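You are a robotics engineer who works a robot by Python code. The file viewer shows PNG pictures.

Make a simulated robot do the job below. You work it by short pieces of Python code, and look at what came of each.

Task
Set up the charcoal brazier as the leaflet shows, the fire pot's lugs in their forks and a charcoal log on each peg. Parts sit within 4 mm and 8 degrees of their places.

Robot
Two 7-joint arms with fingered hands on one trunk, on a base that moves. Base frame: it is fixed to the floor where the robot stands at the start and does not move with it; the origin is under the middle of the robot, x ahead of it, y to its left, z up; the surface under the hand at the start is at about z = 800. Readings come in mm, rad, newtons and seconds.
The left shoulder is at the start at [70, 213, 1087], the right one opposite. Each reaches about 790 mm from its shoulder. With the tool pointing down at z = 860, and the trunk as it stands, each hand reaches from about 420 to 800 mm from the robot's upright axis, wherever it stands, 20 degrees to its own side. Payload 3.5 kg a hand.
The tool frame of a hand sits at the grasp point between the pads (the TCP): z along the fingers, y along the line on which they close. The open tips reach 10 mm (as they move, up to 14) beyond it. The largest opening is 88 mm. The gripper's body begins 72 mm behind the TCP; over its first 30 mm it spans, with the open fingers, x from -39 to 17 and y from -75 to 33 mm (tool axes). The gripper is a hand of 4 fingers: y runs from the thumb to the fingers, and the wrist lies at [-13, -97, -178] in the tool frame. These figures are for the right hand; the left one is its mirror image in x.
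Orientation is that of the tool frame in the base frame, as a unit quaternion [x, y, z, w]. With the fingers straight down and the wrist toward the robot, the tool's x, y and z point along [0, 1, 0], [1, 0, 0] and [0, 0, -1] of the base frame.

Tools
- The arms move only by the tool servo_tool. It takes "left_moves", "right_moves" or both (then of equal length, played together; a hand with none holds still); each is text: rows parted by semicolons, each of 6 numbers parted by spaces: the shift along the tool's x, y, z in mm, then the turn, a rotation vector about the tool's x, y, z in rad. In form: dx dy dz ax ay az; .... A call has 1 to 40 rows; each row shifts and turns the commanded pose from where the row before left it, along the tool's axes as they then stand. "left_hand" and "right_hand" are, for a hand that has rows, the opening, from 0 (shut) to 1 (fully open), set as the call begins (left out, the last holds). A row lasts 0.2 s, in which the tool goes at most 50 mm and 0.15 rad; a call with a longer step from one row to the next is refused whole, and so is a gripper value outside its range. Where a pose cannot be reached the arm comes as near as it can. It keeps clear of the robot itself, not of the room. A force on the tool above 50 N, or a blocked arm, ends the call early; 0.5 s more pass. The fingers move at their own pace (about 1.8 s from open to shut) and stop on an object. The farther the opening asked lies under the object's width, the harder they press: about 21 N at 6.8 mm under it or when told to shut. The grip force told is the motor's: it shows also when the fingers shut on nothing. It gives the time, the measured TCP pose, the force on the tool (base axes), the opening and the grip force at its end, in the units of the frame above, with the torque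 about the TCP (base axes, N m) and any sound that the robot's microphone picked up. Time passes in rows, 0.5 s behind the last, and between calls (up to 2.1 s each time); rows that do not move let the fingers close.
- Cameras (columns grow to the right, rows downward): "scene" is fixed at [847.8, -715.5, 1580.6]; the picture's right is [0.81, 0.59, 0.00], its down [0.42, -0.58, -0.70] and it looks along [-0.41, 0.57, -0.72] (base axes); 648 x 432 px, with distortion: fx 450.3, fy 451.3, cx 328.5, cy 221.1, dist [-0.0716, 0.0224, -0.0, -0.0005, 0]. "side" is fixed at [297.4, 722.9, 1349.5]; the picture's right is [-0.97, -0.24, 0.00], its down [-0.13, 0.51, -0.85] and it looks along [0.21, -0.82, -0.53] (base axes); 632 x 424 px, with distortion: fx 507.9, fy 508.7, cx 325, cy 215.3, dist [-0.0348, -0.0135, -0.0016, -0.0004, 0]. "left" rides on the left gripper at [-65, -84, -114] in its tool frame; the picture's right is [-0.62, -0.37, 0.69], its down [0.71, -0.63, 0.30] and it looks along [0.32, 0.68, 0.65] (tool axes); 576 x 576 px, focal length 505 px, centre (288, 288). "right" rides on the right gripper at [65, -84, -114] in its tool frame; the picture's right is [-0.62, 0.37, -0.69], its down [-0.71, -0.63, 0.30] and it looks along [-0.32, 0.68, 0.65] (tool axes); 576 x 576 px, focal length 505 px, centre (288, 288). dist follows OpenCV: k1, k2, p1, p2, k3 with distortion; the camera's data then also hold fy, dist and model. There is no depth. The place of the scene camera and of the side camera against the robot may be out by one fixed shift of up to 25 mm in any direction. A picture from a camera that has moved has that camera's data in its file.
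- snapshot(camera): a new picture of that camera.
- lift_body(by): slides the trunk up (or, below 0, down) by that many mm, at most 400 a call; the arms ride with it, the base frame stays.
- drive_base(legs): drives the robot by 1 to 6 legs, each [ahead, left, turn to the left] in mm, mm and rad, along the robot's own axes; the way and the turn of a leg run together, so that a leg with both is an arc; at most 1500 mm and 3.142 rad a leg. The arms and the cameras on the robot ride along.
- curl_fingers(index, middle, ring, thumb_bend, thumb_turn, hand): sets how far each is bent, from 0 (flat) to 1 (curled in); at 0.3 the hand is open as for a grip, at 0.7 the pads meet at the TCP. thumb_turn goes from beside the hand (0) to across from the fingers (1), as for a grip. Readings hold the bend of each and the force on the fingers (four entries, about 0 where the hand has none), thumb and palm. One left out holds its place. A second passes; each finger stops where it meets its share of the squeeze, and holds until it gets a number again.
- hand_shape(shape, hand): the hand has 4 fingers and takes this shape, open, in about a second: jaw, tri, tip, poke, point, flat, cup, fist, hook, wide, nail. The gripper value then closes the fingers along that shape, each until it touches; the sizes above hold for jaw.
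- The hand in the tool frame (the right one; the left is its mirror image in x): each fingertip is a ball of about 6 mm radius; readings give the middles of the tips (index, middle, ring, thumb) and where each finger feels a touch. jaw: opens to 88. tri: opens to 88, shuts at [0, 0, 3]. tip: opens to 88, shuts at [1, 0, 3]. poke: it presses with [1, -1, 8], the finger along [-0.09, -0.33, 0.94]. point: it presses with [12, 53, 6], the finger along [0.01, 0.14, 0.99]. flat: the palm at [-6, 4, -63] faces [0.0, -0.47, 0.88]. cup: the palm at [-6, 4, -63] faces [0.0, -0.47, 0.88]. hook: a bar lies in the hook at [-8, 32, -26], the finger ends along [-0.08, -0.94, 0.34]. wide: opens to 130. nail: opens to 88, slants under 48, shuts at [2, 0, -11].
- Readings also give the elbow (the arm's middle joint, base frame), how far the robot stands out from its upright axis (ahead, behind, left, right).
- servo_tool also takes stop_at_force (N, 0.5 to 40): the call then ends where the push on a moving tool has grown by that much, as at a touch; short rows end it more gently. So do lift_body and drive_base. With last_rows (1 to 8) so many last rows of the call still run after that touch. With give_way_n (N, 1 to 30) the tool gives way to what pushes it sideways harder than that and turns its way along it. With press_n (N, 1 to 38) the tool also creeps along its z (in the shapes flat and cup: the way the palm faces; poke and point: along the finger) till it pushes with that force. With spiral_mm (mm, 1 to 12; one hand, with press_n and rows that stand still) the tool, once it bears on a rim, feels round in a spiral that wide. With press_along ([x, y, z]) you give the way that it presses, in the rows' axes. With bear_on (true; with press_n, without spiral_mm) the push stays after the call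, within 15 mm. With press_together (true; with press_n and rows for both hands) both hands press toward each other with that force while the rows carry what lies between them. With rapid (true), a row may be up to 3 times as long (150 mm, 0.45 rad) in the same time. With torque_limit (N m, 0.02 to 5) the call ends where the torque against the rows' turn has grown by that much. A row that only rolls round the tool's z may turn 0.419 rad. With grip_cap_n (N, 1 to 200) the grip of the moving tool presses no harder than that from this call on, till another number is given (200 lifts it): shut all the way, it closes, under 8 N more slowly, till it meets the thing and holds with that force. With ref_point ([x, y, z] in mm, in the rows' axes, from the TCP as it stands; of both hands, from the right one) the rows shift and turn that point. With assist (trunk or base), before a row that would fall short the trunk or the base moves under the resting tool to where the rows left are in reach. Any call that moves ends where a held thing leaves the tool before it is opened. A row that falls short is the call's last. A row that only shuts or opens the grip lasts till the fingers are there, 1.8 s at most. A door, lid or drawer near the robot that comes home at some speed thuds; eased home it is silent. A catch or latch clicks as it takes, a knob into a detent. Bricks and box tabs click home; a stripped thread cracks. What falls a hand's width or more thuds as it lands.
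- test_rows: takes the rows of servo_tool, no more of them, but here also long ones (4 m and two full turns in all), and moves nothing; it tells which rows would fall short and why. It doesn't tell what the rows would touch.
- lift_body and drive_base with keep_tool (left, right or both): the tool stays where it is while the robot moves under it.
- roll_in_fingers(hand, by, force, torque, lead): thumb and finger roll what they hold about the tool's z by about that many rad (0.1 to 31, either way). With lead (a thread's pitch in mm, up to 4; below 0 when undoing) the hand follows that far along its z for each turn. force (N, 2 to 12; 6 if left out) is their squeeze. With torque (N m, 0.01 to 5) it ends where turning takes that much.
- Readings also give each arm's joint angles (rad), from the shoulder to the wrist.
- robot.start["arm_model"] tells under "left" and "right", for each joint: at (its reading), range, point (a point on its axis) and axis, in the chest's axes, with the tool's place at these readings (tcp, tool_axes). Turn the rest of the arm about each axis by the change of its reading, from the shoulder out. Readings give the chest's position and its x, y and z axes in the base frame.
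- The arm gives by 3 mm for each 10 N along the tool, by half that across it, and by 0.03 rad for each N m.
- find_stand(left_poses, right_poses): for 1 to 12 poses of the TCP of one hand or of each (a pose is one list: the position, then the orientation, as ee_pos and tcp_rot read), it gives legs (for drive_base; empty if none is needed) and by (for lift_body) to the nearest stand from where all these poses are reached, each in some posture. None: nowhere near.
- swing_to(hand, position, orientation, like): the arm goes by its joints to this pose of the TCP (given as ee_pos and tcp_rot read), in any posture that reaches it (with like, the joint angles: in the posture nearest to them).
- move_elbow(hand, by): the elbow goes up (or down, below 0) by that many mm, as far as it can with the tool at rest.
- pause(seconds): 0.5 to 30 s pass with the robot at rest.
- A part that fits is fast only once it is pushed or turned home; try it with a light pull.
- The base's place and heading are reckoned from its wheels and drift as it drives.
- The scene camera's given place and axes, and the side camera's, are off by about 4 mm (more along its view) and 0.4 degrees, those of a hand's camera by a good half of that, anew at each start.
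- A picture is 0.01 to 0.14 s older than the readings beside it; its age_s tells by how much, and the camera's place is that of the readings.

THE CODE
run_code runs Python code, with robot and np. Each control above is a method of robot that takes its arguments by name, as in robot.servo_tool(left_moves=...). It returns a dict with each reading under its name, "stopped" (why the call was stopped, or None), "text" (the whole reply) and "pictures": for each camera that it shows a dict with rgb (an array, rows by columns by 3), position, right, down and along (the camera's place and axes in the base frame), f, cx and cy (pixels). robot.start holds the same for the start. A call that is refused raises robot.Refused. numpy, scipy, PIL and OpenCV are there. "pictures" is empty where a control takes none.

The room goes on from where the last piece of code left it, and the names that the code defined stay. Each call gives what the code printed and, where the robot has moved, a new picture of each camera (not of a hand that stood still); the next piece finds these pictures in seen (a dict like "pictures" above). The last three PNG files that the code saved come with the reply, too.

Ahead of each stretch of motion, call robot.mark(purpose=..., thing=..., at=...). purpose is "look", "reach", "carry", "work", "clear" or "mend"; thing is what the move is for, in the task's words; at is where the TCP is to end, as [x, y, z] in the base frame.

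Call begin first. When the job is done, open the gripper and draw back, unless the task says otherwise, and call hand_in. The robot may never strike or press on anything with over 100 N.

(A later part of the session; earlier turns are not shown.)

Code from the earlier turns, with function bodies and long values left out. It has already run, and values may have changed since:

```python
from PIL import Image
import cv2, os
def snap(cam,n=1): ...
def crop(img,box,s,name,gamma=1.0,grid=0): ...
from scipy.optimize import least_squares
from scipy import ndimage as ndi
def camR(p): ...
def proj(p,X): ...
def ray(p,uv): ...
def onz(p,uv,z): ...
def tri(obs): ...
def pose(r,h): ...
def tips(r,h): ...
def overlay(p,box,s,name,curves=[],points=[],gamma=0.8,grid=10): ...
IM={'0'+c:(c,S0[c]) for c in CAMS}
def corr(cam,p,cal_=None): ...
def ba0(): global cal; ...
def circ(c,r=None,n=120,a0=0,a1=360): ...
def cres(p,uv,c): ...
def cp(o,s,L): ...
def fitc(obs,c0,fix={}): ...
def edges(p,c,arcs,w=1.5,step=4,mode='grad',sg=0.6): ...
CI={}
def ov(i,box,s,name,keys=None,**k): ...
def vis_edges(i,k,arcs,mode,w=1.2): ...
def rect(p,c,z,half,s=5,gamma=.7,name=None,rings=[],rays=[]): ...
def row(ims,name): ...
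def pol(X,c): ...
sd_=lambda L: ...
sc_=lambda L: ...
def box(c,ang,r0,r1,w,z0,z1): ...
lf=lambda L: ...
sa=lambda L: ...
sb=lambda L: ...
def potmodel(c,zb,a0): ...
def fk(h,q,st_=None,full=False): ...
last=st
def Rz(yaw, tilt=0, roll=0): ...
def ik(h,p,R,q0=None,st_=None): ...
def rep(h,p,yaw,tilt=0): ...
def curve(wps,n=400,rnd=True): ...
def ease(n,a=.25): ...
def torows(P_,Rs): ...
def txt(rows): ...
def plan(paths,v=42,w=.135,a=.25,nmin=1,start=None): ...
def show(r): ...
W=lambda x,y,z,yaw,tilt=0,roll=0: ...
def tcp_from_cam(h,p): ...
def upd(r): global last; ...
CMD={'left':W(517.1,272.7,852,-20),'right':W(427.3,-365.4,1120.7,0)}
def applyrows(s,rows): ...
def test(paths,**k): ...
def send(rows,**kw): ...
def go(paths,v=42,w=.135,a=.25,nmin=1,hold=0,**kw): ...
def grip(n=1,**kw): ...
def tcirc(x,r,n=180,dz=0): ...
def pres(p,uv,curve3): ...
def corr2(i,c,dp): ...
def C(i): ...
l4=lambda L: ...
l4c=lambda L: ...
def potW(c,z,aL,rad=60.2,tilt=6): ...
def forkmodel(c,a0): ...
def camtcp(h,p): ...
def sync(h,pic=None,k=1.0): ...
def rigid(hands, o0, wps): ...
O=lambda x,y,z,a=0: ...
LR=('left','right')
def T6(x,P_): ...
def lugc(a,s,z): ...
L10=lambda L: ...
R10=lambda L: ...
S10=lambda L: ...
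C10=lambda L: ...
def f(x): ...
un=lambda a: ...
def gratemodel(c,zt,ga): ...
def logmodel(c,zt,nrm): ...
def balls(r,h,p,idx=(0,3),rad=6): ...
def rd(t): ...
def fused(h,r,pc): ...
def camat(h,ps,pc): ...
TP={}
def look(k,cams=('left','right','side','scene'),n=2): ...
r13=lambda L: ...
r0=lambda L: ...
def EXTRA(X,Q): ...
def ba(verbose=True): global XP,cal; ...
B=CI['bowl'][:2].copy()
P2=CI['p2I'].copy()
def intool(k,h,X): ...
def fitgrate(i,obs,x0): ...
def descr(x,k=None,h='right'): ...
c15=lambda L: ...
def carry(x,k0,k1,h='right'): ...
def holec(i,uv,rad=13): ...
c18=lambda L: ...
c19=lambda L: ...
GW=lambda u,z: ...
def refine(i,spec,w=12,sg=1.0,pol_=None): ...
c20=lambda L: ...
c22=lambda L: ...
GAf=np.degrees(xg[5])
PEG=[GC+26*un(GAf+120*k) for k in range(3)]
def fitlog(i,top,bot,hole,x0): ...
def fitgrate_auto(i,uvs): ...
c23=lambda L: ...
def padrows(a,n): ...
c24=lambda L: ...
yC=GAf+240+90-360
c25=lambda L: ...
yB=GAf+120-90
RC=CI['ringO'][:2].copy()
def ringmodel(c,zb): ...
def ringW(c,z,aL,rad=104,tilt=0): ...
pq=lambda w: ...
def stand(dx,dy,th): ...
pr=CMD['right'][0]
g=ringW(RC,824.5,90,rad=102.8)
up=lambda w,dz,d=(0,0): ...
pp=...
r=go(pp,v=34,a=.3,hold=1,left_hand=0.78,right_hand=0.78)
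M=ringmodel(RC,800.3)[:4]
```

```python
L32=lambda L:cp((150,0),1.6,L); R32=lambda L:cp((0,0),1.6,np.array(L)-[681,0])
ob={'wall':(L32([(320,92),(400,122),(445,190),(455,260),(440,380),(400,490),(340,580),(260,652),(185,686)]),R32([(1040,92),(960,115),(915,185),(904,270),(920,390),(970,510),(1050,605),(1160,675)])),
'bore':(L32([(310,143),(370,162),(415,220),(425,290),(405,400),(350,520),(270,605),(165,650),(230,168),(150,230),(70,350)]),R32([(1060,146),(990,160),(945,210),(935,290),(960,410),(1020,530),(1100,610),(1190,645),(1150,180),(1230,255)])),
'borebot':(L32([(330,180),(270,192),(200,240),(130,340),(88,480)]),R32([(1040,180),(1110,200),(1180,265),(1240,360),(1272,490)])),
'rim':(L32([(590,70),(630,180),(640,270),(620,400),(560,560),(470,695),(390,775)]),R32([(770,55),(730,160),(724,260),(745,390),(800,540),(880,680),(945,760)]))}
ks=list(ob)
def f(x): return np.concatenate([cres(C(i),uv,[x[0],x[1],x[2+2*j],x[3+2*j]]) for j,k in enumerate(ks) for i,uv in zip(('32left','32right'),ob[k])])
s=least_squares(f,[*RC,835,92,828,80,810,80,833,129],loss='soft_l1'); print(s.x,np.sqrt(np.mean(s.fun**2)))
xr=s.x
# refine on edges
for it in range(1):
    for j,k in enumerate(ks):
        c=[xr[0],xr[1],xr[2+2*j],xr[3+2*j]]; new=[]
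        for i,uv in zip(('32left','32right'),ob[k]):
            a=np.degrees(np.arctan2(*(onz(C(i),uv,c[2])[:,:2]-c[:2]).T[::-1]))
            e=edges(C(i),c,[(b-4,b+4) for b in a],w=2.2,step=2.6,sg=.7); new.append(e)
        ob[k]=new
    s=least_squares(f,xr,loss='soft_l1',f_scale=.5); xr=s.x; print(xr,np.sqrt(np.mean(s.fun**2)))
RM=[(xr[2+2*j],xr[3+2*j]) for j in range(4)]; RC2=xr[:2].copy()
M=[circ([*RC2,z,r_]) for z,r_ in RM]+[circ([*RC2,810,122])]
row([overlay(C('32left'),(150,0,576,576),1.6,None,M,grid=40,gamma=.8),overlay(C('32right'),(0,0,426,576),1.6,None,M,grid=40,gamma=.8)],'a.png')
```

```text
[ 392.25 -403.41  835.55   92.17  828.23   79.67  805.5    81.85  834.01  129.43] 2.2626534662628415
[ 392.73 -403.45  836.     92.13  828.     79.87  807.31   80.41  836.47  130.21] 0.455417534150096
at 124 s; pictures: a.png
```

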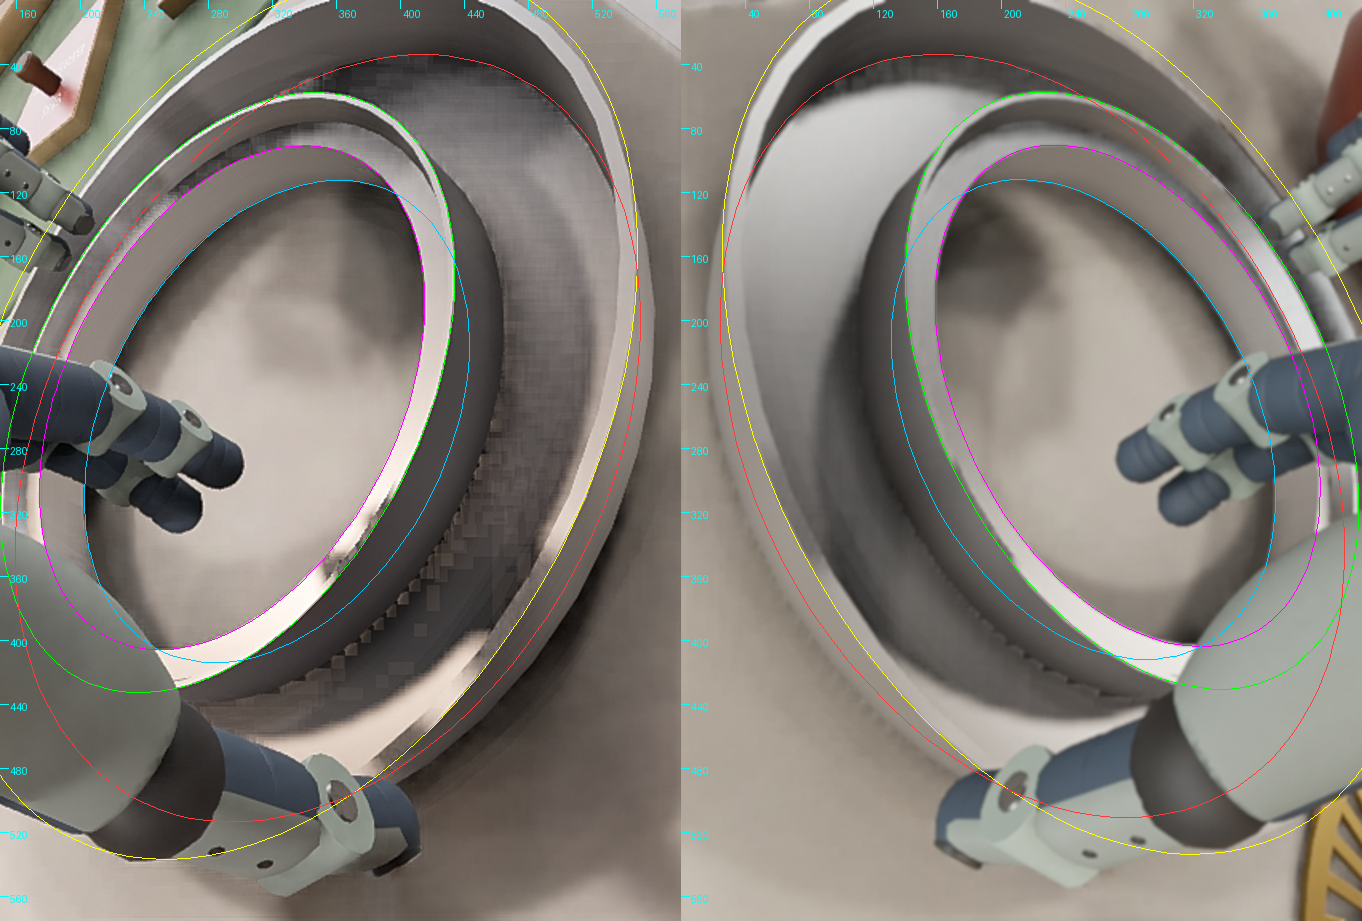

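```python
for h in LR: CMD[h]=(CMD[h][0]+.8*(TP['32'+h][0]-CMD[h][0]),CMD[h][1])
g=ringW(RC2,822,90,rad=103.4)
r=go({h:[up(g[h],20),g[h]] for h in LR},v=8,stop_at_force=5)
if not r['stopped'] and all(np.linalg.norm(pose(r,h)[0][:2]-g[h][0][:2])<3.5 for h in g):
    r=grip(n=1,left_hand=0.0,right_hand=0.0,grip_cap_n=17); print(r['left_fingertips'],r['right_fingertips'])
    if all(38<r[h+'_grip_width']<54 for h in LR):
        robot.mark(purpose='carry',thing='ring',at=(CMD['right'][0]+[0,0,30]).tolist())
        r=go(rigid(LR,O(*RC2,800),[O(*RC2,830)]),v=8,hold=2); print(r['left_fingertips'],r['right_fingertips'])
look('33')
M=[circ([*RC2,z+30,r_]) for z,r_ in RM[:3]]
row([overlay(C('33left'),(150,0,576,576),1.6,None,M,grid=40,gamma=.8),overlay(C('33right'),(0,0,426,576),1.6,None,M,grid=40,gamma=.8)],'a.png')
```

```text
t 125.9 stopped None
left [ 392.5 -299.8  823.5] yaw -90.0 z [-0.002, -0.0, -1.0] F [-0.8, -1.7, -0.1] M [-0.02, 0.01, 0.02] w 69.9 gf 0.2 [0.0, 0.1, 0.1, 0.1, 0.1, 0.0]
right [ 392.3 -505.5  822.1] yaw 90.0 z [-0.002, 0.0, -1.0] F [0.2, -0.1, 1.4] M [-0.02, 0.03, 0.03] w 69.6 gf 0.0 [0.0, 0.0, 0.0, 0.0, 0.0, 0.0]
   left meas-cmd [-0.23  0.25  1.5 ] [-0.    0.11 -0.  ] q [1.998, -0.051, 0.883, 1.724, 0.171, -0.152, -1.234]
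   right meas-cmd [-0.43  1.35  0.1 ] [0.   0.11 0.  ] q [2.304, 0.508, -0.536, 1.738, -0.819, -0.752, -1.819]
t 127.8 stopped None
left [ 392.6 -299.9  823.2] yaw -90.0 z [-0.002, 0.002, -1.0] F [0.4, -0.6, 1.3] M [-0.05, -0.01, -0.03] w 41.1 gf 16.6 [4.8, 5.2, 0.1, 0.1, 9.8, 0.0]
right [ 392.8 -505.9  821.9] yaw 90.0 z [-0.002, 0.0, -1.0] F [-0.9, -0.3, 0.6] M [0.06, -0.03, 0.08] w 41.3 gf 17.5 [5.0, 5.2, 0.1, 0.1, 10.0, 0.1]
   left meas-cmd [-0.13  0.15  1.2 ] [ 0.11  0.11 -0.  ] q [1.997, -0.052, 0.881, 1.724, 0.171, -0.15, -1.234]
   right meas-cmd [ 0.07  0.95 -0.1 ] [0.   0.11 0.  ] q [2.3, 0.508, -0.536, 1.74, -0.819, -0.75, -1.822]
[[-6.7, 28.7, 2.5], [7.0, 28.3, 3.0], [21.1, -6.1, -48.2], [0.1, -25.8, 1.5]] [[7.3, 28.3, 2.7], [-6.6, 27.9, 2.8], [-20.8, -5.8, -48.1], [-0.8, -25.2, 2.2]]
t 129.3 stopped None
left [ 390.7 -299.1  852.7] yaw -90.0 z [-0.002, -0.0, -1.0] F [0.4, 2.3, -1.6] M [-0.07, 0.01, -0.04] w 37.9 gf 17.5 [7.3, 7.9, 0.0, 0.0, 16.9, 0.0]
right [ 391.9 -505.8  852.7] yaw 90.0 z [-0.002, 0.0, -1.0] F [0.4, -1.5, -1.9] M [0.01, 0.05, 0.01] w 38.3 gf 16.8 [7.4, 7.8, 0.0, 0.0, 16.6, 0.1]
   left meas-cmd [-2.03  0.95  0.7 ] [-0.    0.11 -0.  ] q [2.07, -0.028, 0.916, 1.752, 0.187, -0.194, -1.194]
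   right meas-cmd [-0.83  1.05  0.7 ] [0.   0.11 0.  ] q [2.396, 0.482, -0.569, 1.772, -0.829, -0.801, -1.785]
[[-7.2, 26.5, 3.1], [7.6, 27.0, 3.7], [21.0, -4.3, -55.7], [0.1, -25.9, 2.4]] [[7.1, 26.5, 2.7], [-6.9, 26.6, 2.7], [-21.5, -5.2, -54.2], [0.2, -25.4, 2.9]]
left fused [ 390.9  -299.    852.66] -cmd [-1.83  1.04  0.66]
right fused [ 391.98 -505.8   852.04] -cmd [-0.75  1.05  0.04]
at 129 s; pictures: scene, right, left, side, a.png
```

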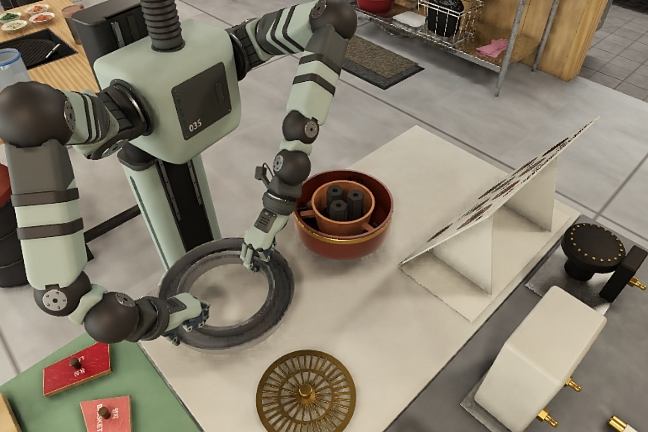

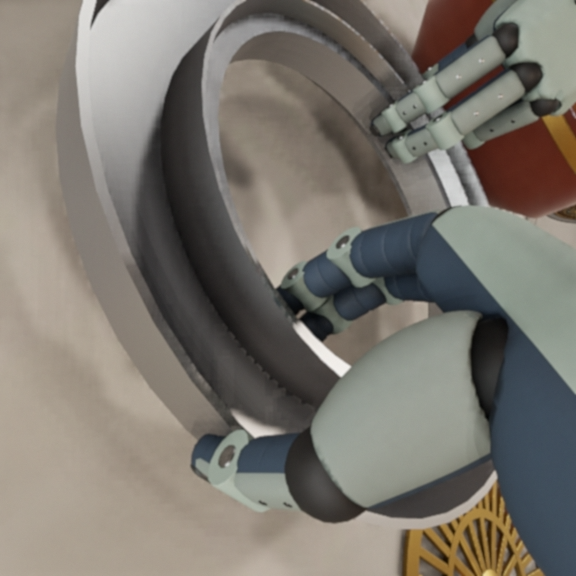

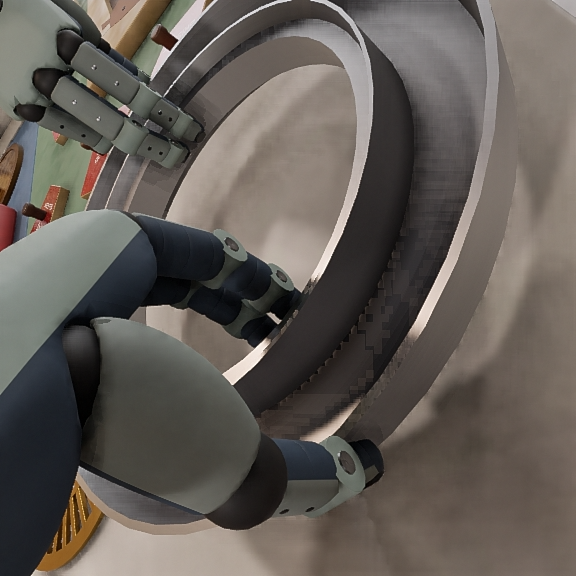

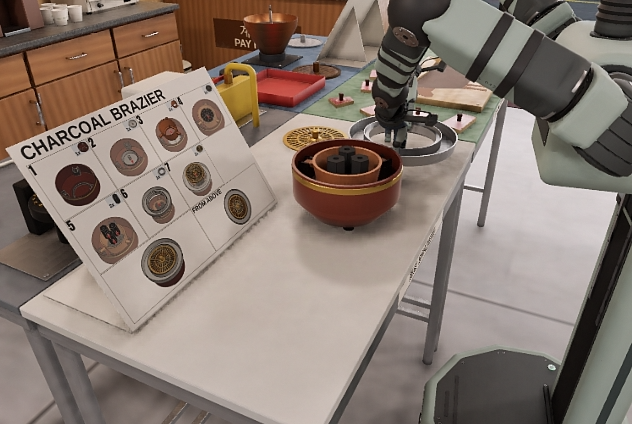

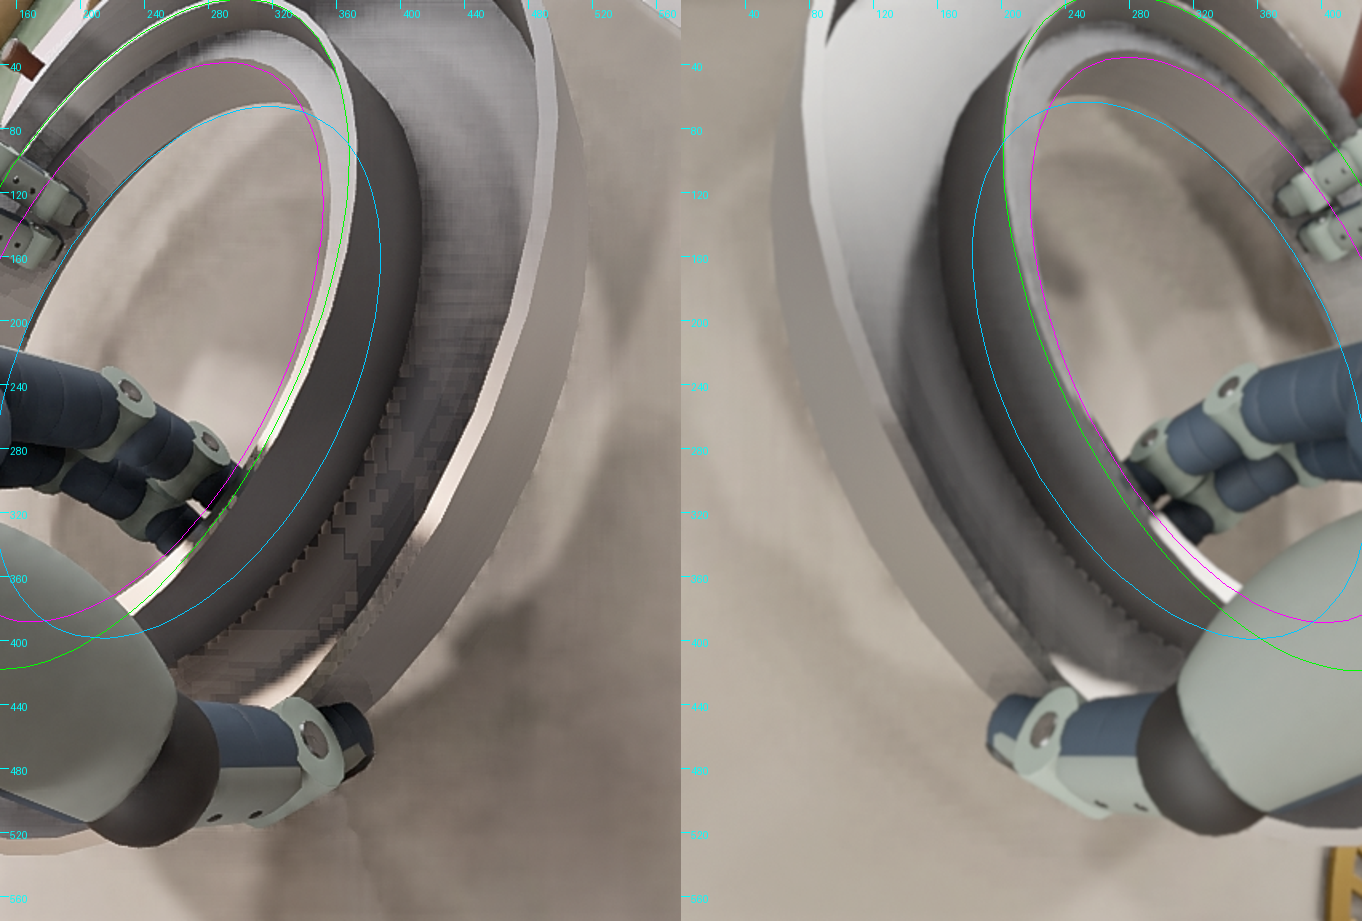

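```python
B2=B+[1.2,0.6]
wp=[O(RC2[0]+1,RC2[1]+3,905,-1),O(405,-355,948,-3),O(452,-175,955,-8),O(B2[0],B2[1]-2,943,-10),O(*B2,926,-10)]
pa=rigid(LR,O(*RC2,830),wp); test(pa)
robot.mark(purpose='carry',thing='ring',at=pa['right'](np.array([1.]))[0][0].tolist())
r=go(pa,v=25,a=.3,hold=2); print(r['left_fingertips'],r['right_fingertips'])
look('34')
M=[circ([*B2,z+126,r_]) for z,r_ in RM[:3]]+[circ([*B2,915.4,104.7]),circ([*B2,915.8,60.6])]
row([overlay(C('34left'),(150,0,576,576),1.6,None,M,grid=40,gamma=.7),overlay(C('34right'),(0,0,426,576),1.6,None,M,grid=40,gamma=.7)],'a.png')
```

```text
13 rows: every row is in reach
left fingertips at the last pose, as now bent (base frame): [[473.0, -45.0, 945.0], [488.0, -48.0, 945.0], [506.0, -19.0, 1003.0], [489.0, 6.0, 945.0]]
right fingertips at the last pose, as now bent (base frame): [[447.0, -195.0, 944.0], [461.0, -197.0, 944.0], [469.0, -231.0, 1002.0], [445.0, -247.0, 945.0]]
t 134.8 stopped None
left [483.3 -18.5 947.3] yaw -100.0 z [-0.002, 0.0, -1.0] F [-1.1, -2.1, -1.5] M [-0.09, 0.05, -0.04] w 37.7 gf 16.6 [8.4, 8.9, 0.0, 0.1, 15.5, 0.0]
right [ 449.  -221.8  948.2] yaw 80.1 z [-0.006, -0.001, -1.0] F [1.4, 2.1, -1.2] M [0.08, 0.01, -0.08] w 37.8 gf 16.5 [9.1, 9.3, 0.1, 0.0, 16.5, 0.0]
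   left meas-cmd [-1.86  1.61 -0.7 ] [0.01 0.11 0.02] q [2.361, 0.546, 0.548, 1.655, 0.178, -0.942, -1.782]
   right meas-cmd [-0.25  1.97  0.2 ] [-0.08  0.35  0.13] q [2.604, 0.0, 0.021, 1.927, -0.696, -0.431, -1.004]
[[-7.2, 26.5, 3.1], [7.6, 27.0, 3.7], [21.0, -4.3, -55.7], [0.1, -25.9, 2.4]] [[7.1, 26.5, 2.7], [-6.9, 26.6, 2.7], [-20.3, -3.9, -55.4], [-0.5, -25.2, 1.9]]
left fused [483.4  -17.84 947.76] -cmd [-1.76  2.27 -0.24]
right fused [ 448.68 -222.06  948.62] -cmd [-0.56  1.72  0.62]
at 135 s; pictures: scene, right, left, side, a.png
```

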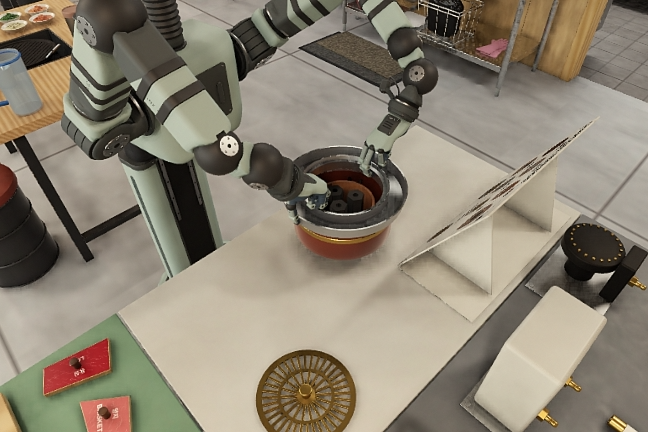

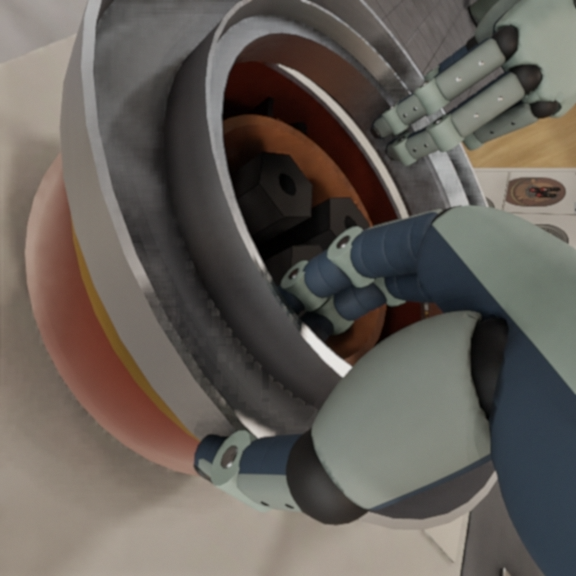

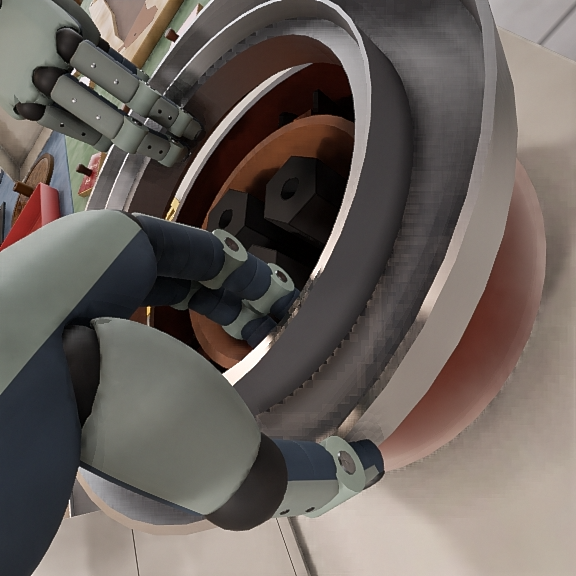

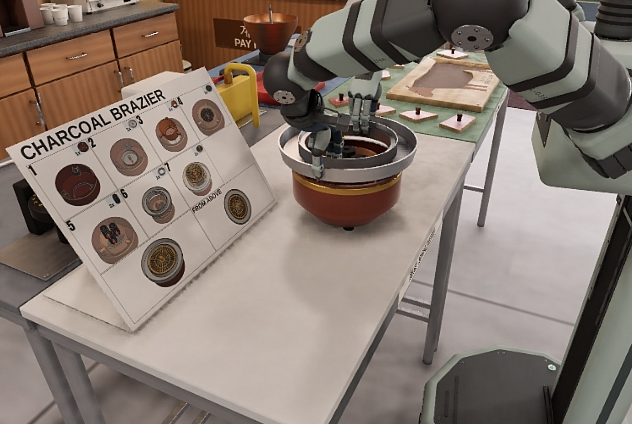

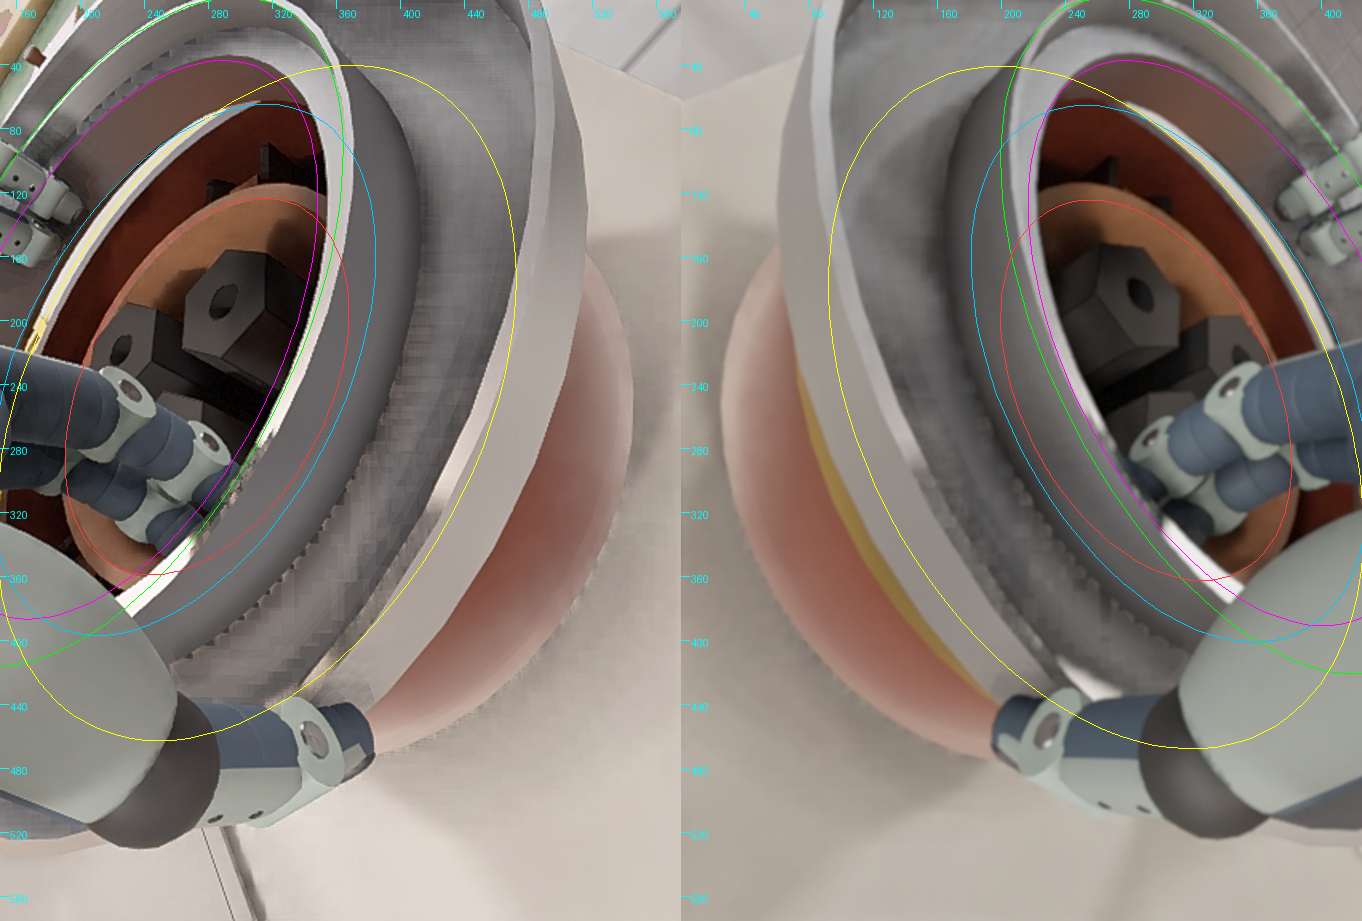

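```python
def edgepts(i,c3,clicks,w=2.5,sg=.7):
    # snap clicked points to the strongest edge along the curve's normal
    p=C(i); img=p['rgb'].astype(float); q=proj(p,c3); out=[]; s=np.arange(-w-2,w+2.01,.1)
    for u in clicks:
        j=min(np.argmin(np.linalg.norm(q-u,axis=1)),len(q)-2); t=q[j+1]-q[j]; t/=np.linalg.norm(t); n=np.array([t[1],-t[0]]); pr=0
        for o in(-2,-1,0,1,2):
            P_=u+s[:,None]*n+o*t; pr=pr+np.stack([ndi.map_coordinates(img[...,k],[P_[:,1],P_[:,0]],order=1) for k in range(3)],1)
        g=np.linalg.norm(ndi.gaussian_filter1d(pr,sg*10,axis=0,order=1),axis=1); k=np.argmax(np.where(np.abs(s)<=w,g,-1)); out.append(u+s[k]*n)
    return np.array(out)
ro={('34left',0):L32([(340,40),(354,140),(345,240),(315,370),(260,480),(190,565),(140,607),(60,130),(130,55)]),('34left',1):L32([(230,55),(290,80),(322,150),(322,240),(285,365),(130,100)]),('34left',2):L32([(200,122),(120,190),(50,290),(260,100)]),
('34right',0):R32([(1030,45),(1010,140),(1020,270),(1060,400),(1110,480),(1190,570),(1230,600),(1270,70)]),('34right',1):R32([(1130,53),(1070,75),(1040,150),(1045,270),(1080,390),(1230,100)]),('34right',2):R32([(1130,102),(1200,135),(1270,210),(1320,300)])}
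x0=np.r_[B2+[-1,2],926,0,0]
ro={k:edgepts(k[0],tcirc(x0,RM[k[1]][1],dz=RM[k[1]][0]-800),v) for k,v in ro.items()}
s=least_squares(lambda x:np.concatenate([pres(C(i),uv,tcirc(x,RM[j][1],n=240,dz=RM[j][0]-800)) for (i,j),uv in ro.items()]),x0,x_scale=[1,1,1,.01,.01],loss='soft_l1'); xr=s.x; print('ring',xr[:3],np.degrees(xr[3:]),np.sqrt(np.mean(s.fun**2)))
# bowl from log holes, against the same holes seen before the drive
h31=[onz(C('34left'),L32((223,301)),927),onz(C('34left'),L32((119,352)),927),onz(C('34right'),R32((1140,293)),927)]
print(h31, PEG)
old=[onz(C('30left'),cp((235,0),2,(976-712,231)),927),onz(C('30left'),cp((235,0),2,(881-712,232)),927),onz(C('30right'),cp((0,200),2,(384,271)),927)]
print([ (a-b) for a,b in zip(h31,old)])
po={'34left':edgepts('34left',circ([*B2,915.8,65.9]),L32([(270,183),(200,200),(130,262),(100,320),(72,520),(110,578)])),'34right':edgepts('34right',circ([*B2,915.8,65.9]),R32([(1080,182),(1150,198),(1220,255),(1265,340),(1290,520),(1250,578)]))}
c,e=fitc(po,[*B2,915.8,65.9],{2:915.8,3:65.9}); print('pot',c,e)
```

```text
ring [ 466.12 -118.04  925.59] [0.2  0.86] 3.0907246232342946
[array([ 440.69, -112.27,  927.  ]), array([ 473.23, -144.64,  927.  ]), array([ 440.67, -115.37,  927.  ])] [array([ 484.14, -103.82]), array([ 440.94, -116.56]), array([ 473.57, -147.6 ])]
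[array([0.  , 4.32, 0.  ]), array([-0.6,  3.5,  0. ]), array([0.07, 1.05, 0.  ])]
pot [ 466.55 -121.38  915.8    65.9 ] 1.2618185087636145
at 135 s; pictures: none, as the robot has not moved
```

```python
offs=[]
for i in('34left','34right'):
    s=least_squares(lambda x:np.concatenate([pres(C(i),uv,tcirc(x,RM[j][1],n=240,dz=RM[j][0]-800)) for (ii,j),uv in ro.items() if ii==i]+[x[3:]/.01]),xr,x_scale=[1,1,1,.01,.01],loss='soft_l1')
    c,e=fitc({i:po[i]},[*B2,915.8,65.9],{2:915.8,3:65.9}); print(i,'ring',s.x[:3],np.degrees(s.x[3:]),round(np.sqrt(np.mean(s.fun**2)),2),'pot',c[:2],round(e,2),'off',c[:2]-s.x[:2]); offs.append(c[:2]-s.x[:2])
print(np.array(h31[0][:2])-PEG[1]+P2[:2],np.array(h31[1][:2])-PEG[2]+P2[:2],np.array(h31[2][:2])-PEG[1]+P2[:2])
M=[tcirc(np.r_[B+[-0.5,2],926,0,0],r_,dz=z-800) for z,r_ in((836,92.1),(833.5,129),(807.5,122))]+[circ([*B,915.4,104.7])]
row([overlay(C('34side'),(270,105,425,205),4.6,None,M,gamma=.8),overlay(C('34scene'),(280,135,420,255),4.6,None,M,gamma=.8)],'a.png')
```

```text
34left ring [ 465.07 -120.01  924.3 ] [0.2  0.89] 3.38 pot [ 465.78 -119.22] 1.62 off [0.71 0.79]
34right ring [ 466.95 -115.27  923.61] [0.68 0.84] 1.75 pot [ 466.67 -121.37] 0.66 off [-0.28 -6.1 ]
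[ 465.57 -118.11] [ 465.48 -119.44] [ 465.55 -121.21]
at 135 s; pictures: a.png
```

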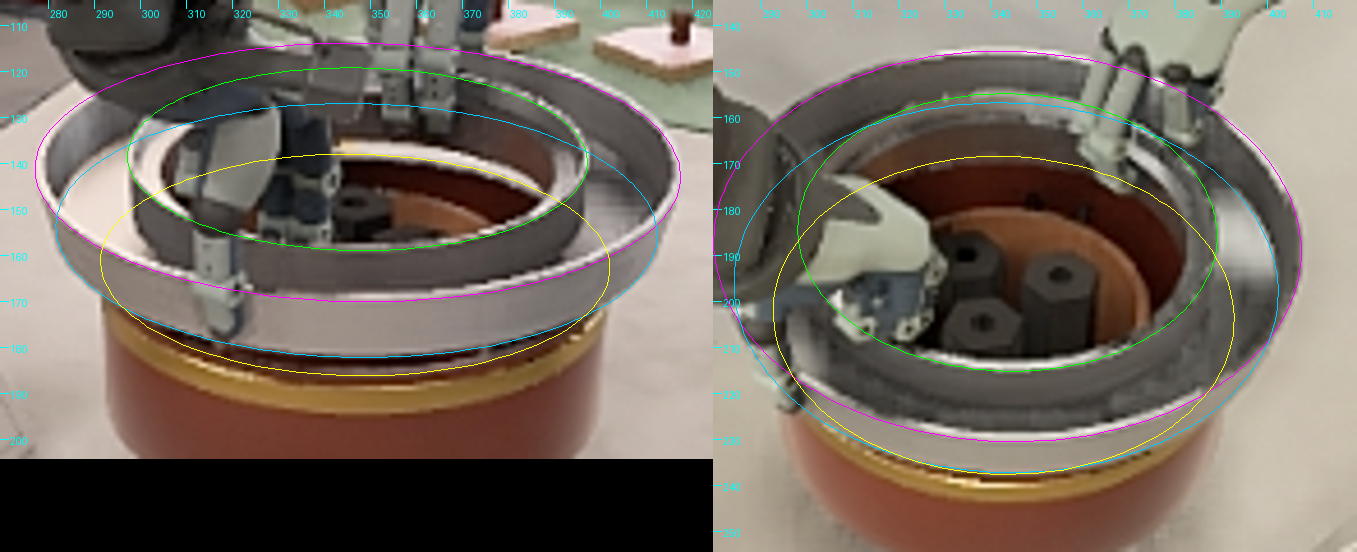

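```python
for i in('34left','34right'):
    for (ii,j),uv in ro.items():
        if ii==i: print(i,j,pres(C(i),uv,tcirc(xr,RM[j][1],n=240,dz=RM[j][0]-800)))
M=[tcirc(np.r_[466,-119.5,926,0,0],r_,dz=z-800) for z,r_ in RM[:3]+[(836,90)]]
row([overlay(C('34left'),(140,0,400,400),2.6,None,M,grid=40,gamma=.8),overlay(C('34right'),(176,0,436,400),2.6,None,M,grid=40,gamma=.8)],'a.png')
# fixed cameras: inner wall top (bright line) and outer rim, same edges as at the start
for nm,c0,arcs in(('ringI',[*B+[0,2],961.5,91.2],{'34side':[(100,170),(180,230)],'34scene':[(-80,60)]}),('ringO',[*B+[0,2],959.5,127.6],{'34side':[(15,60),(100,230)],'34scene':[(-85,60),(110,170)]})):
    o={i:edges(C(i),np.array(c0),a,w=1.5,mode='bright') for i,a in arcs.items()}
    c,e=fitc(o,c0); print(nm,c,c[:2]-B,e)
```

```text
34left 0 [-5.64 -0.31  0.16 -1.74 -4.28  2.33  2.78 11.66  6.63]
34left 1 [-1.95 -1.13 -0.3   0.18  3.4  -2.14]
34left 2 [-2.69  0.19  0.74 -0.37]
34right 0 [ 1.17  1.19 -0.58 -5.14 -2.71  0.98  0.6   0.72]
34right 1 [1.68 1.28 1.41 1.9  0.65 2.24]
34right 2 [ 0.4  -0.61 -3.58  3.22]
ringI [ 466.14 -119.61  963.95   92.07] [0.14 2.94] 0.6703492976008303
ringO [ 465.83 -120.98  961.17  128.01] [-0.17  1.56] 0.4959692758167838
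at 135 s; pictures: a.png
```

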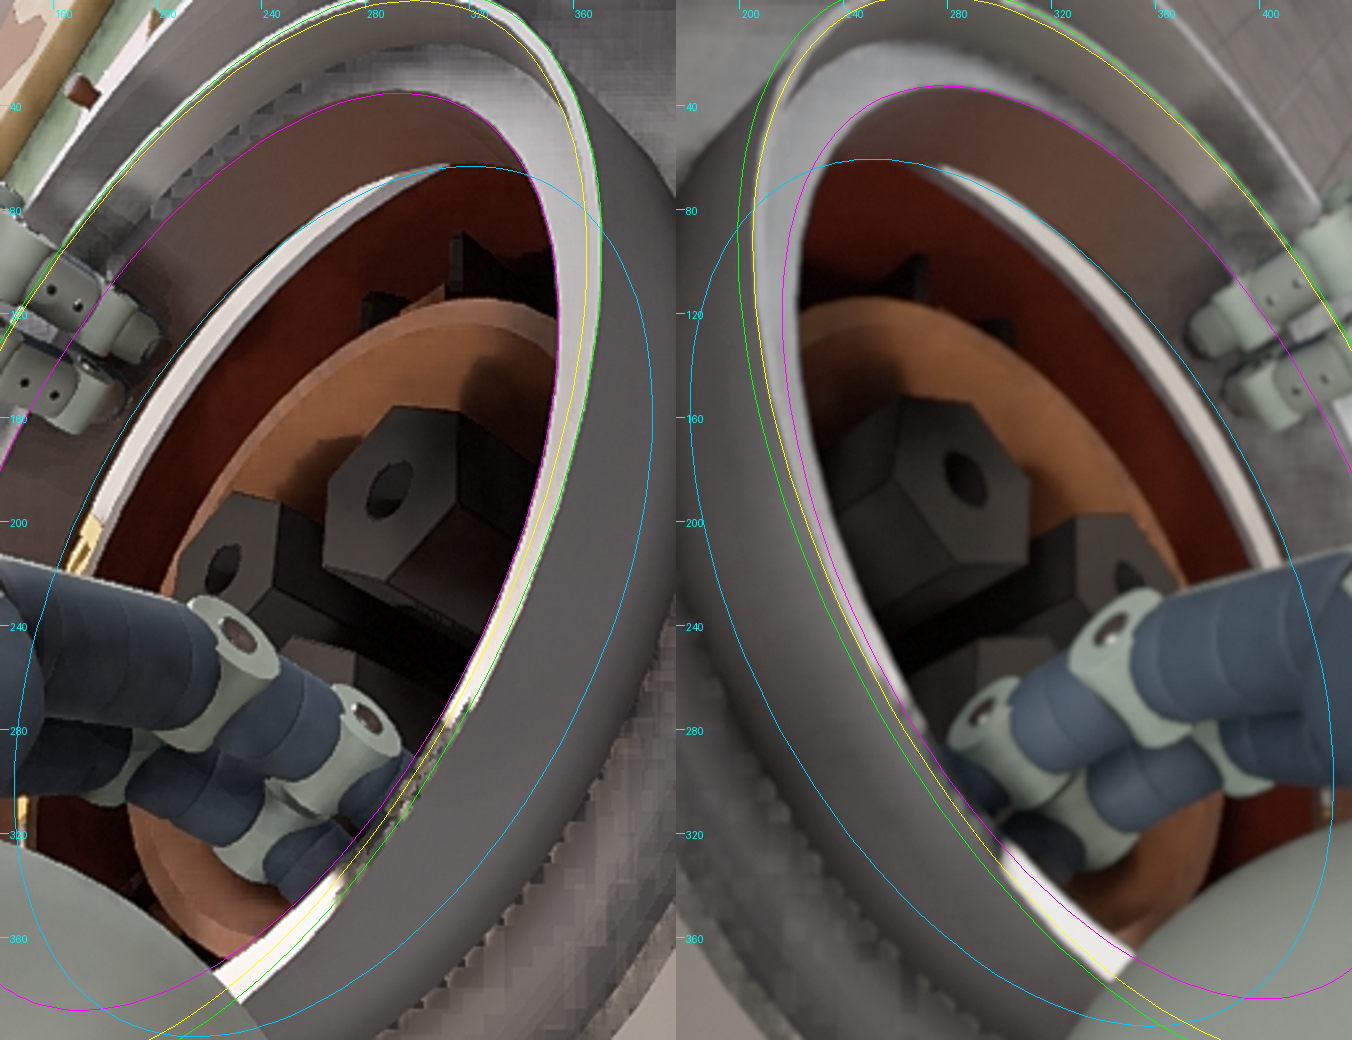

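```python
z0=np.mean([last[h+'_ee_pos'][2] for h in LR])
pa=rigid(LR,O(*B2,926),[O(B2[0],B2[1]-2,920),O(B2[0],B2[1]-2,902)])
robot.mark(purpose='carry',thing='ring',at=(CMD['right'][0]+[0,-2,-19]).tolist())
r=go(pa,v=3,a=0,stop_at_force=5); print(r['left_fingertips'],r['right_fingertips'],'down',z0-np.mean([last[h+'_ee_pos'][2] for h in LR]))
look('35')
M=[tcirc(np.r_[B,907.9,0,0],r_,dz=z-800) for z,r_ in((836,92.1),(833.5,129),(807.5,122))]
row([overlay(C('35side'),(270,105,425,205),4.6,None,M,gamma=.8),overlay(C('35scene'),(280,135,420,255),4.6,None,M,gamma=.8)],'a.png')
```

```text
t 137.3 stopped stopped in row 9 (left hand): the force on the tool changed by as much as was asked; the commanded pose now lies on the row's line, as far along as the tool got
left [483.2 -20.  929.6] yaw -99.9 z [-0.003, -0.006, -1.0] F [0.7, 1.8, 0.3] M [-0.12, -0.01, 0.04] w 37.8 gf 16.5 [7.7, 8.2, 0.0, 0.0, 17.1, 0.0]
right [ 448.9 -222.2  927.5] yaw 80.2 z [-0.002, 0.004, -1.0] F [-0.5, 0.4, 0.0] M [0.08, 0.0, 0.0] w 37.8 gf 17.2 [8.0, 8.5, 0.0, 0.1, 16.5, 0.0]
stopped in row 9 (left hand): the force on the tool changed by as much as was asked; the commanded pose now lies on the row's line, as far along as the tool got
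  cmd reset left
  cmd reset right
[[-7.2, 26.5, 3.1], [7.0, 26.6, 2.9], [21.2, -3.1, -55.4], [0.2, -26.2, 2.2]] [[7.1, 26.5, 2.7], [-6.9, 26.6, 2.7], [-20.3, -3.9, -55.4], [-0.5, -25.2, 1.9]] down 19.200000000000045
left fused [483.78 -20.4  929.49] -cmd [ 0.58 -0.4  -0.11]
right fused [ 449.86 -222.72  927.75] -cmd [ 0.96 -0.52  0.25]
at 137 s; pictures: scene, right, left, side, a.png
```

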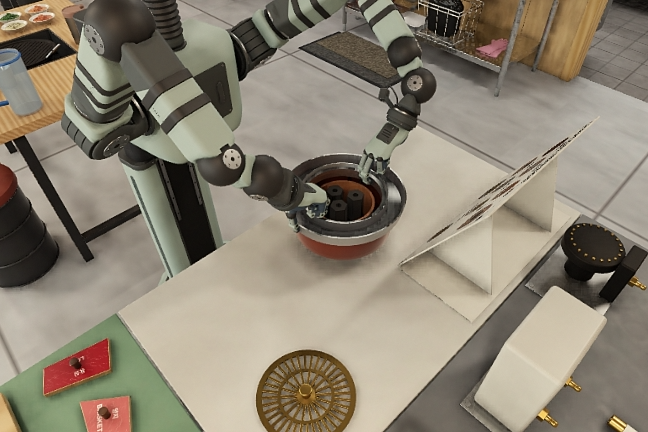

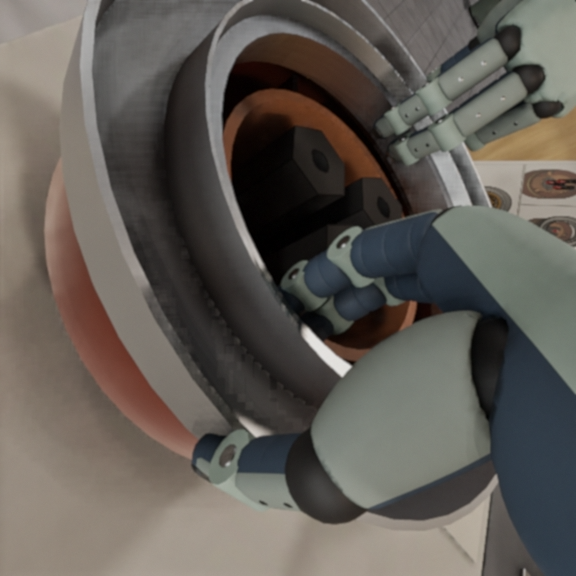

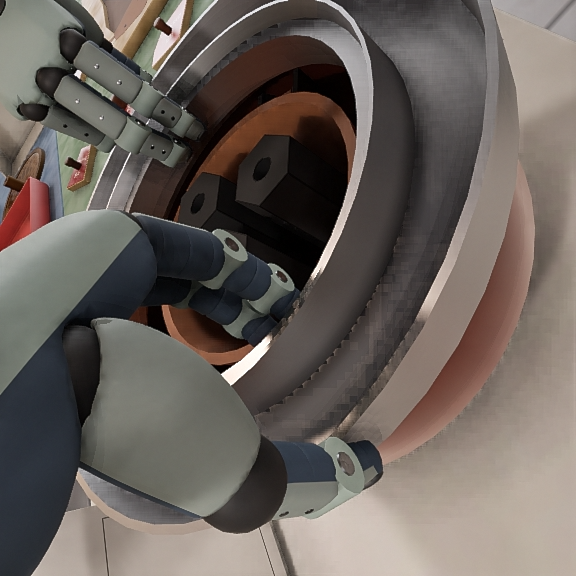

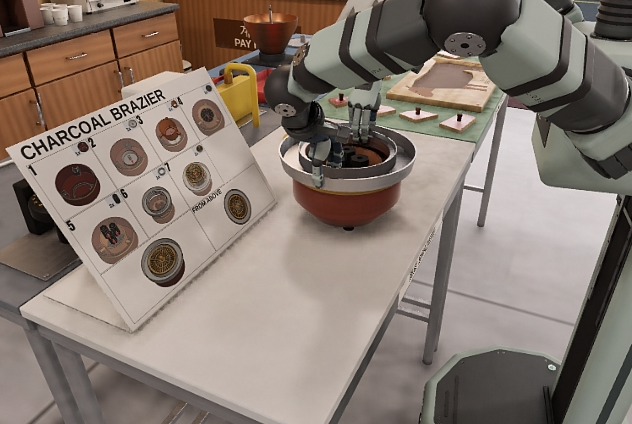

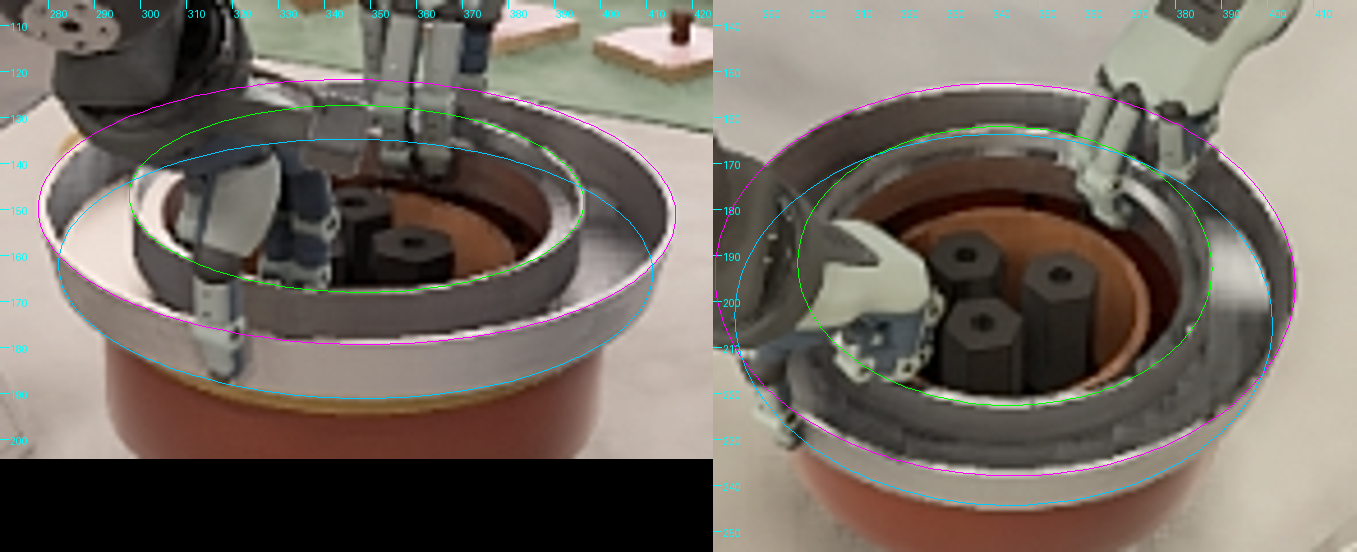

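```python
robot.mark(purpose='clear',thing='ring',at=[470,40,1020])
r=grip(left_hand=0.62,right_hand=0.62)
GR=CI['grill'][:2]+[1.5,1.2]
l0,r0=CMD['left'],CMD['right']
pp={'left':[up(l0,45),W(465,40,1020,-80),W(440,90,1040,-65)],'right':[up(r0,45),W(520,-340,975,50),W(GR[0]-6,GR[1]+8,910,22),W(*GR,862,18)]}
ra=plan({'left':pp['left']},v=26,a=.3,start=CMD)['left']; rb=plan({'right':pp['right']},v=32,a=.3,start=CMD)['right']; n=max(len(ra),len(rb))+1
print(robot.test_rows(left_moves=txt(padrows(ra,n)),right_moves=txt(padrows(rb,n)))['text'][:200])
robot.mark(purpose='reach',thing='grill',at=[*GR.tolist(),820])
r=send({'left':padrows(ra,n),'right':padrows(rb,n)})
look('36',n=3)
M=[tcirc(np.r_[B,907.9,0,0],r_,dz=z-800) for z,r_ in((836,92.1),(833.5,129),(828,80))]
row([overlay(C('36side'),(270,105,425,205),4.6,None,M,gamma=.8),overlay(C('36scene'),(280,135,420,255),4.6,None,M,gamma=.8)],'a.png')
overlay(C('36right'),(0,200,400,576),2.6,'b.png',[circ([*GR,804,85.5]),circ([*GR,825.5,9])],gamma=.8,grid=20)
# leaflet, FROM ABOVE, rectified by its outer rim
img=IM['22left'][1]['rgb']; g_=img.astype(int); m=((g_[...,0]-g_[...,2]>45)&(g_[...,1]>55)).astype(np.uint8); m[:,:195]=0; m[:,335:]=0; m[175:]=0; m[:40]=0
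cs,_=cv2.findContours(cv2.morphologyEx(m,cv2.MORPH_CLOSE,np.ones((5,5))),cv2.RETR_EXTERNAL,cv2.CHAIN_APPROX_NONE); el=cv2.fitEllipse(max(cs,key=len)); print(el)
(cx,cy),(a,b),an=el; Rm=np.array([[np.cos(np.radians(an)),-np.sin(np.radians(an))],[np.sin(np.radians(an)),np.cos(np.radians(an))]]); A=Rm@np.diag([a/2,b/2])@Rm.T
gg=np.linspace(-1.15,1.15,900); X,Y=np.meshgrid(gg,gg); U=(A@np.stack([X.ravel(),Y.ravel()])).T+[cx,cy]; U=U.reshape(900,900,2).astype(np.float32)
Image.fromarray(cv2.remap((255*(img/255.)**.6).astype(np.uint8),U[...,0],U[...,1],cv2.INTER_CUBIC)).save('c.png')
```

```text
t 139.5 stopped None
left [483.3 -22.2 930. ] yaw -99.9 z [-0.002, 0.002, -1.0] F [-1.0, 0.0, -0.1] M [0.04, -0.01, -0.02] w 53.5 gf 0.1 [0.1, 0.1, 0.0, 0.0, 0.0, 0.1]
right [ 448.3 -224.2  926.2] yaw 79.9 z [-0.004, 0.0, -1.0] F [0.3, -0.4, 0.2] M [0.01, 0.01, -0.01] w 54.6 gf 0.0 [0.0, 0.0, 0.1, 0.0, 0.1, 0.1]
   left meas-cmd [ 0.1 -2.2  0.4] [ 0.46 -0.04 -0.  ] q [2.325, 0.536, 0.541, 1.667, 0.161, -0.895, -1.789]
   right meas-cmd [-0.6 -2.  -1.3] [-0.22  0.13 -0.34] q [2.555, -0.003, 0.007, 1.943, -0.689, -0.38, -1.045]
every row is in reach
left fingertips at the last pose, as now bent (base frame): [[448.0, 55.0, 1037.0], [461.0, 61.0, 1037.0], [457.0, 102.0, 1086.0], [427.0, 119.0, 1038.0]]
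right fingertips at the
t 144.2 stopped None
left [ 442.5   88.3 1039. ] yaw -65.2 z [0.001, 0.004, -1.0] F [-1.2, 0.0, 0.1] M [0.01, 0.05, -0.01] w 53.5 gf 0.1 [0.1, 0.0, 0.0, 0.1, 0.0, 0.0]
right [ 619.9 -466.3  864.8] yaw 17.7 z [0.003, -0.002, -1.0] F [0.2, 0.2, -0.3] M [-0.01, 0.0, -0.03] w 54.6 gf 0.2 [0.1, 0.0, 0.1, 0.0, 0.1, 0.0]
   left meas-cmd [ 2.5 -1.7 -1. ] [ 0.25 -0.06 -0.18] q [2.929, 0.86, 0.34, 1.908, 0.496, -0.812, -1.494]
   right meas-cmd [-3.14 -6.49  2.8 ] [-0.13 -0.19 -0.34] q [2.22, 0.295, -0.176, 1.428, -0.351, -0.208, -0.492]
left fused [ 442.85   89.28 1038.87] -cmd [ 2.85 -0.72 -1.13]
right fused [ 620.56 -466.95  864.66] -cmd [-2.48 -7.14  2.66]
((264.3030700683594, 105.99181365966797), (81.32782745361328, 96.29402923583984), 121.28800201416016)
at 144 s; pictures: scene, right, left, side, a.png, b.png, c.png
```

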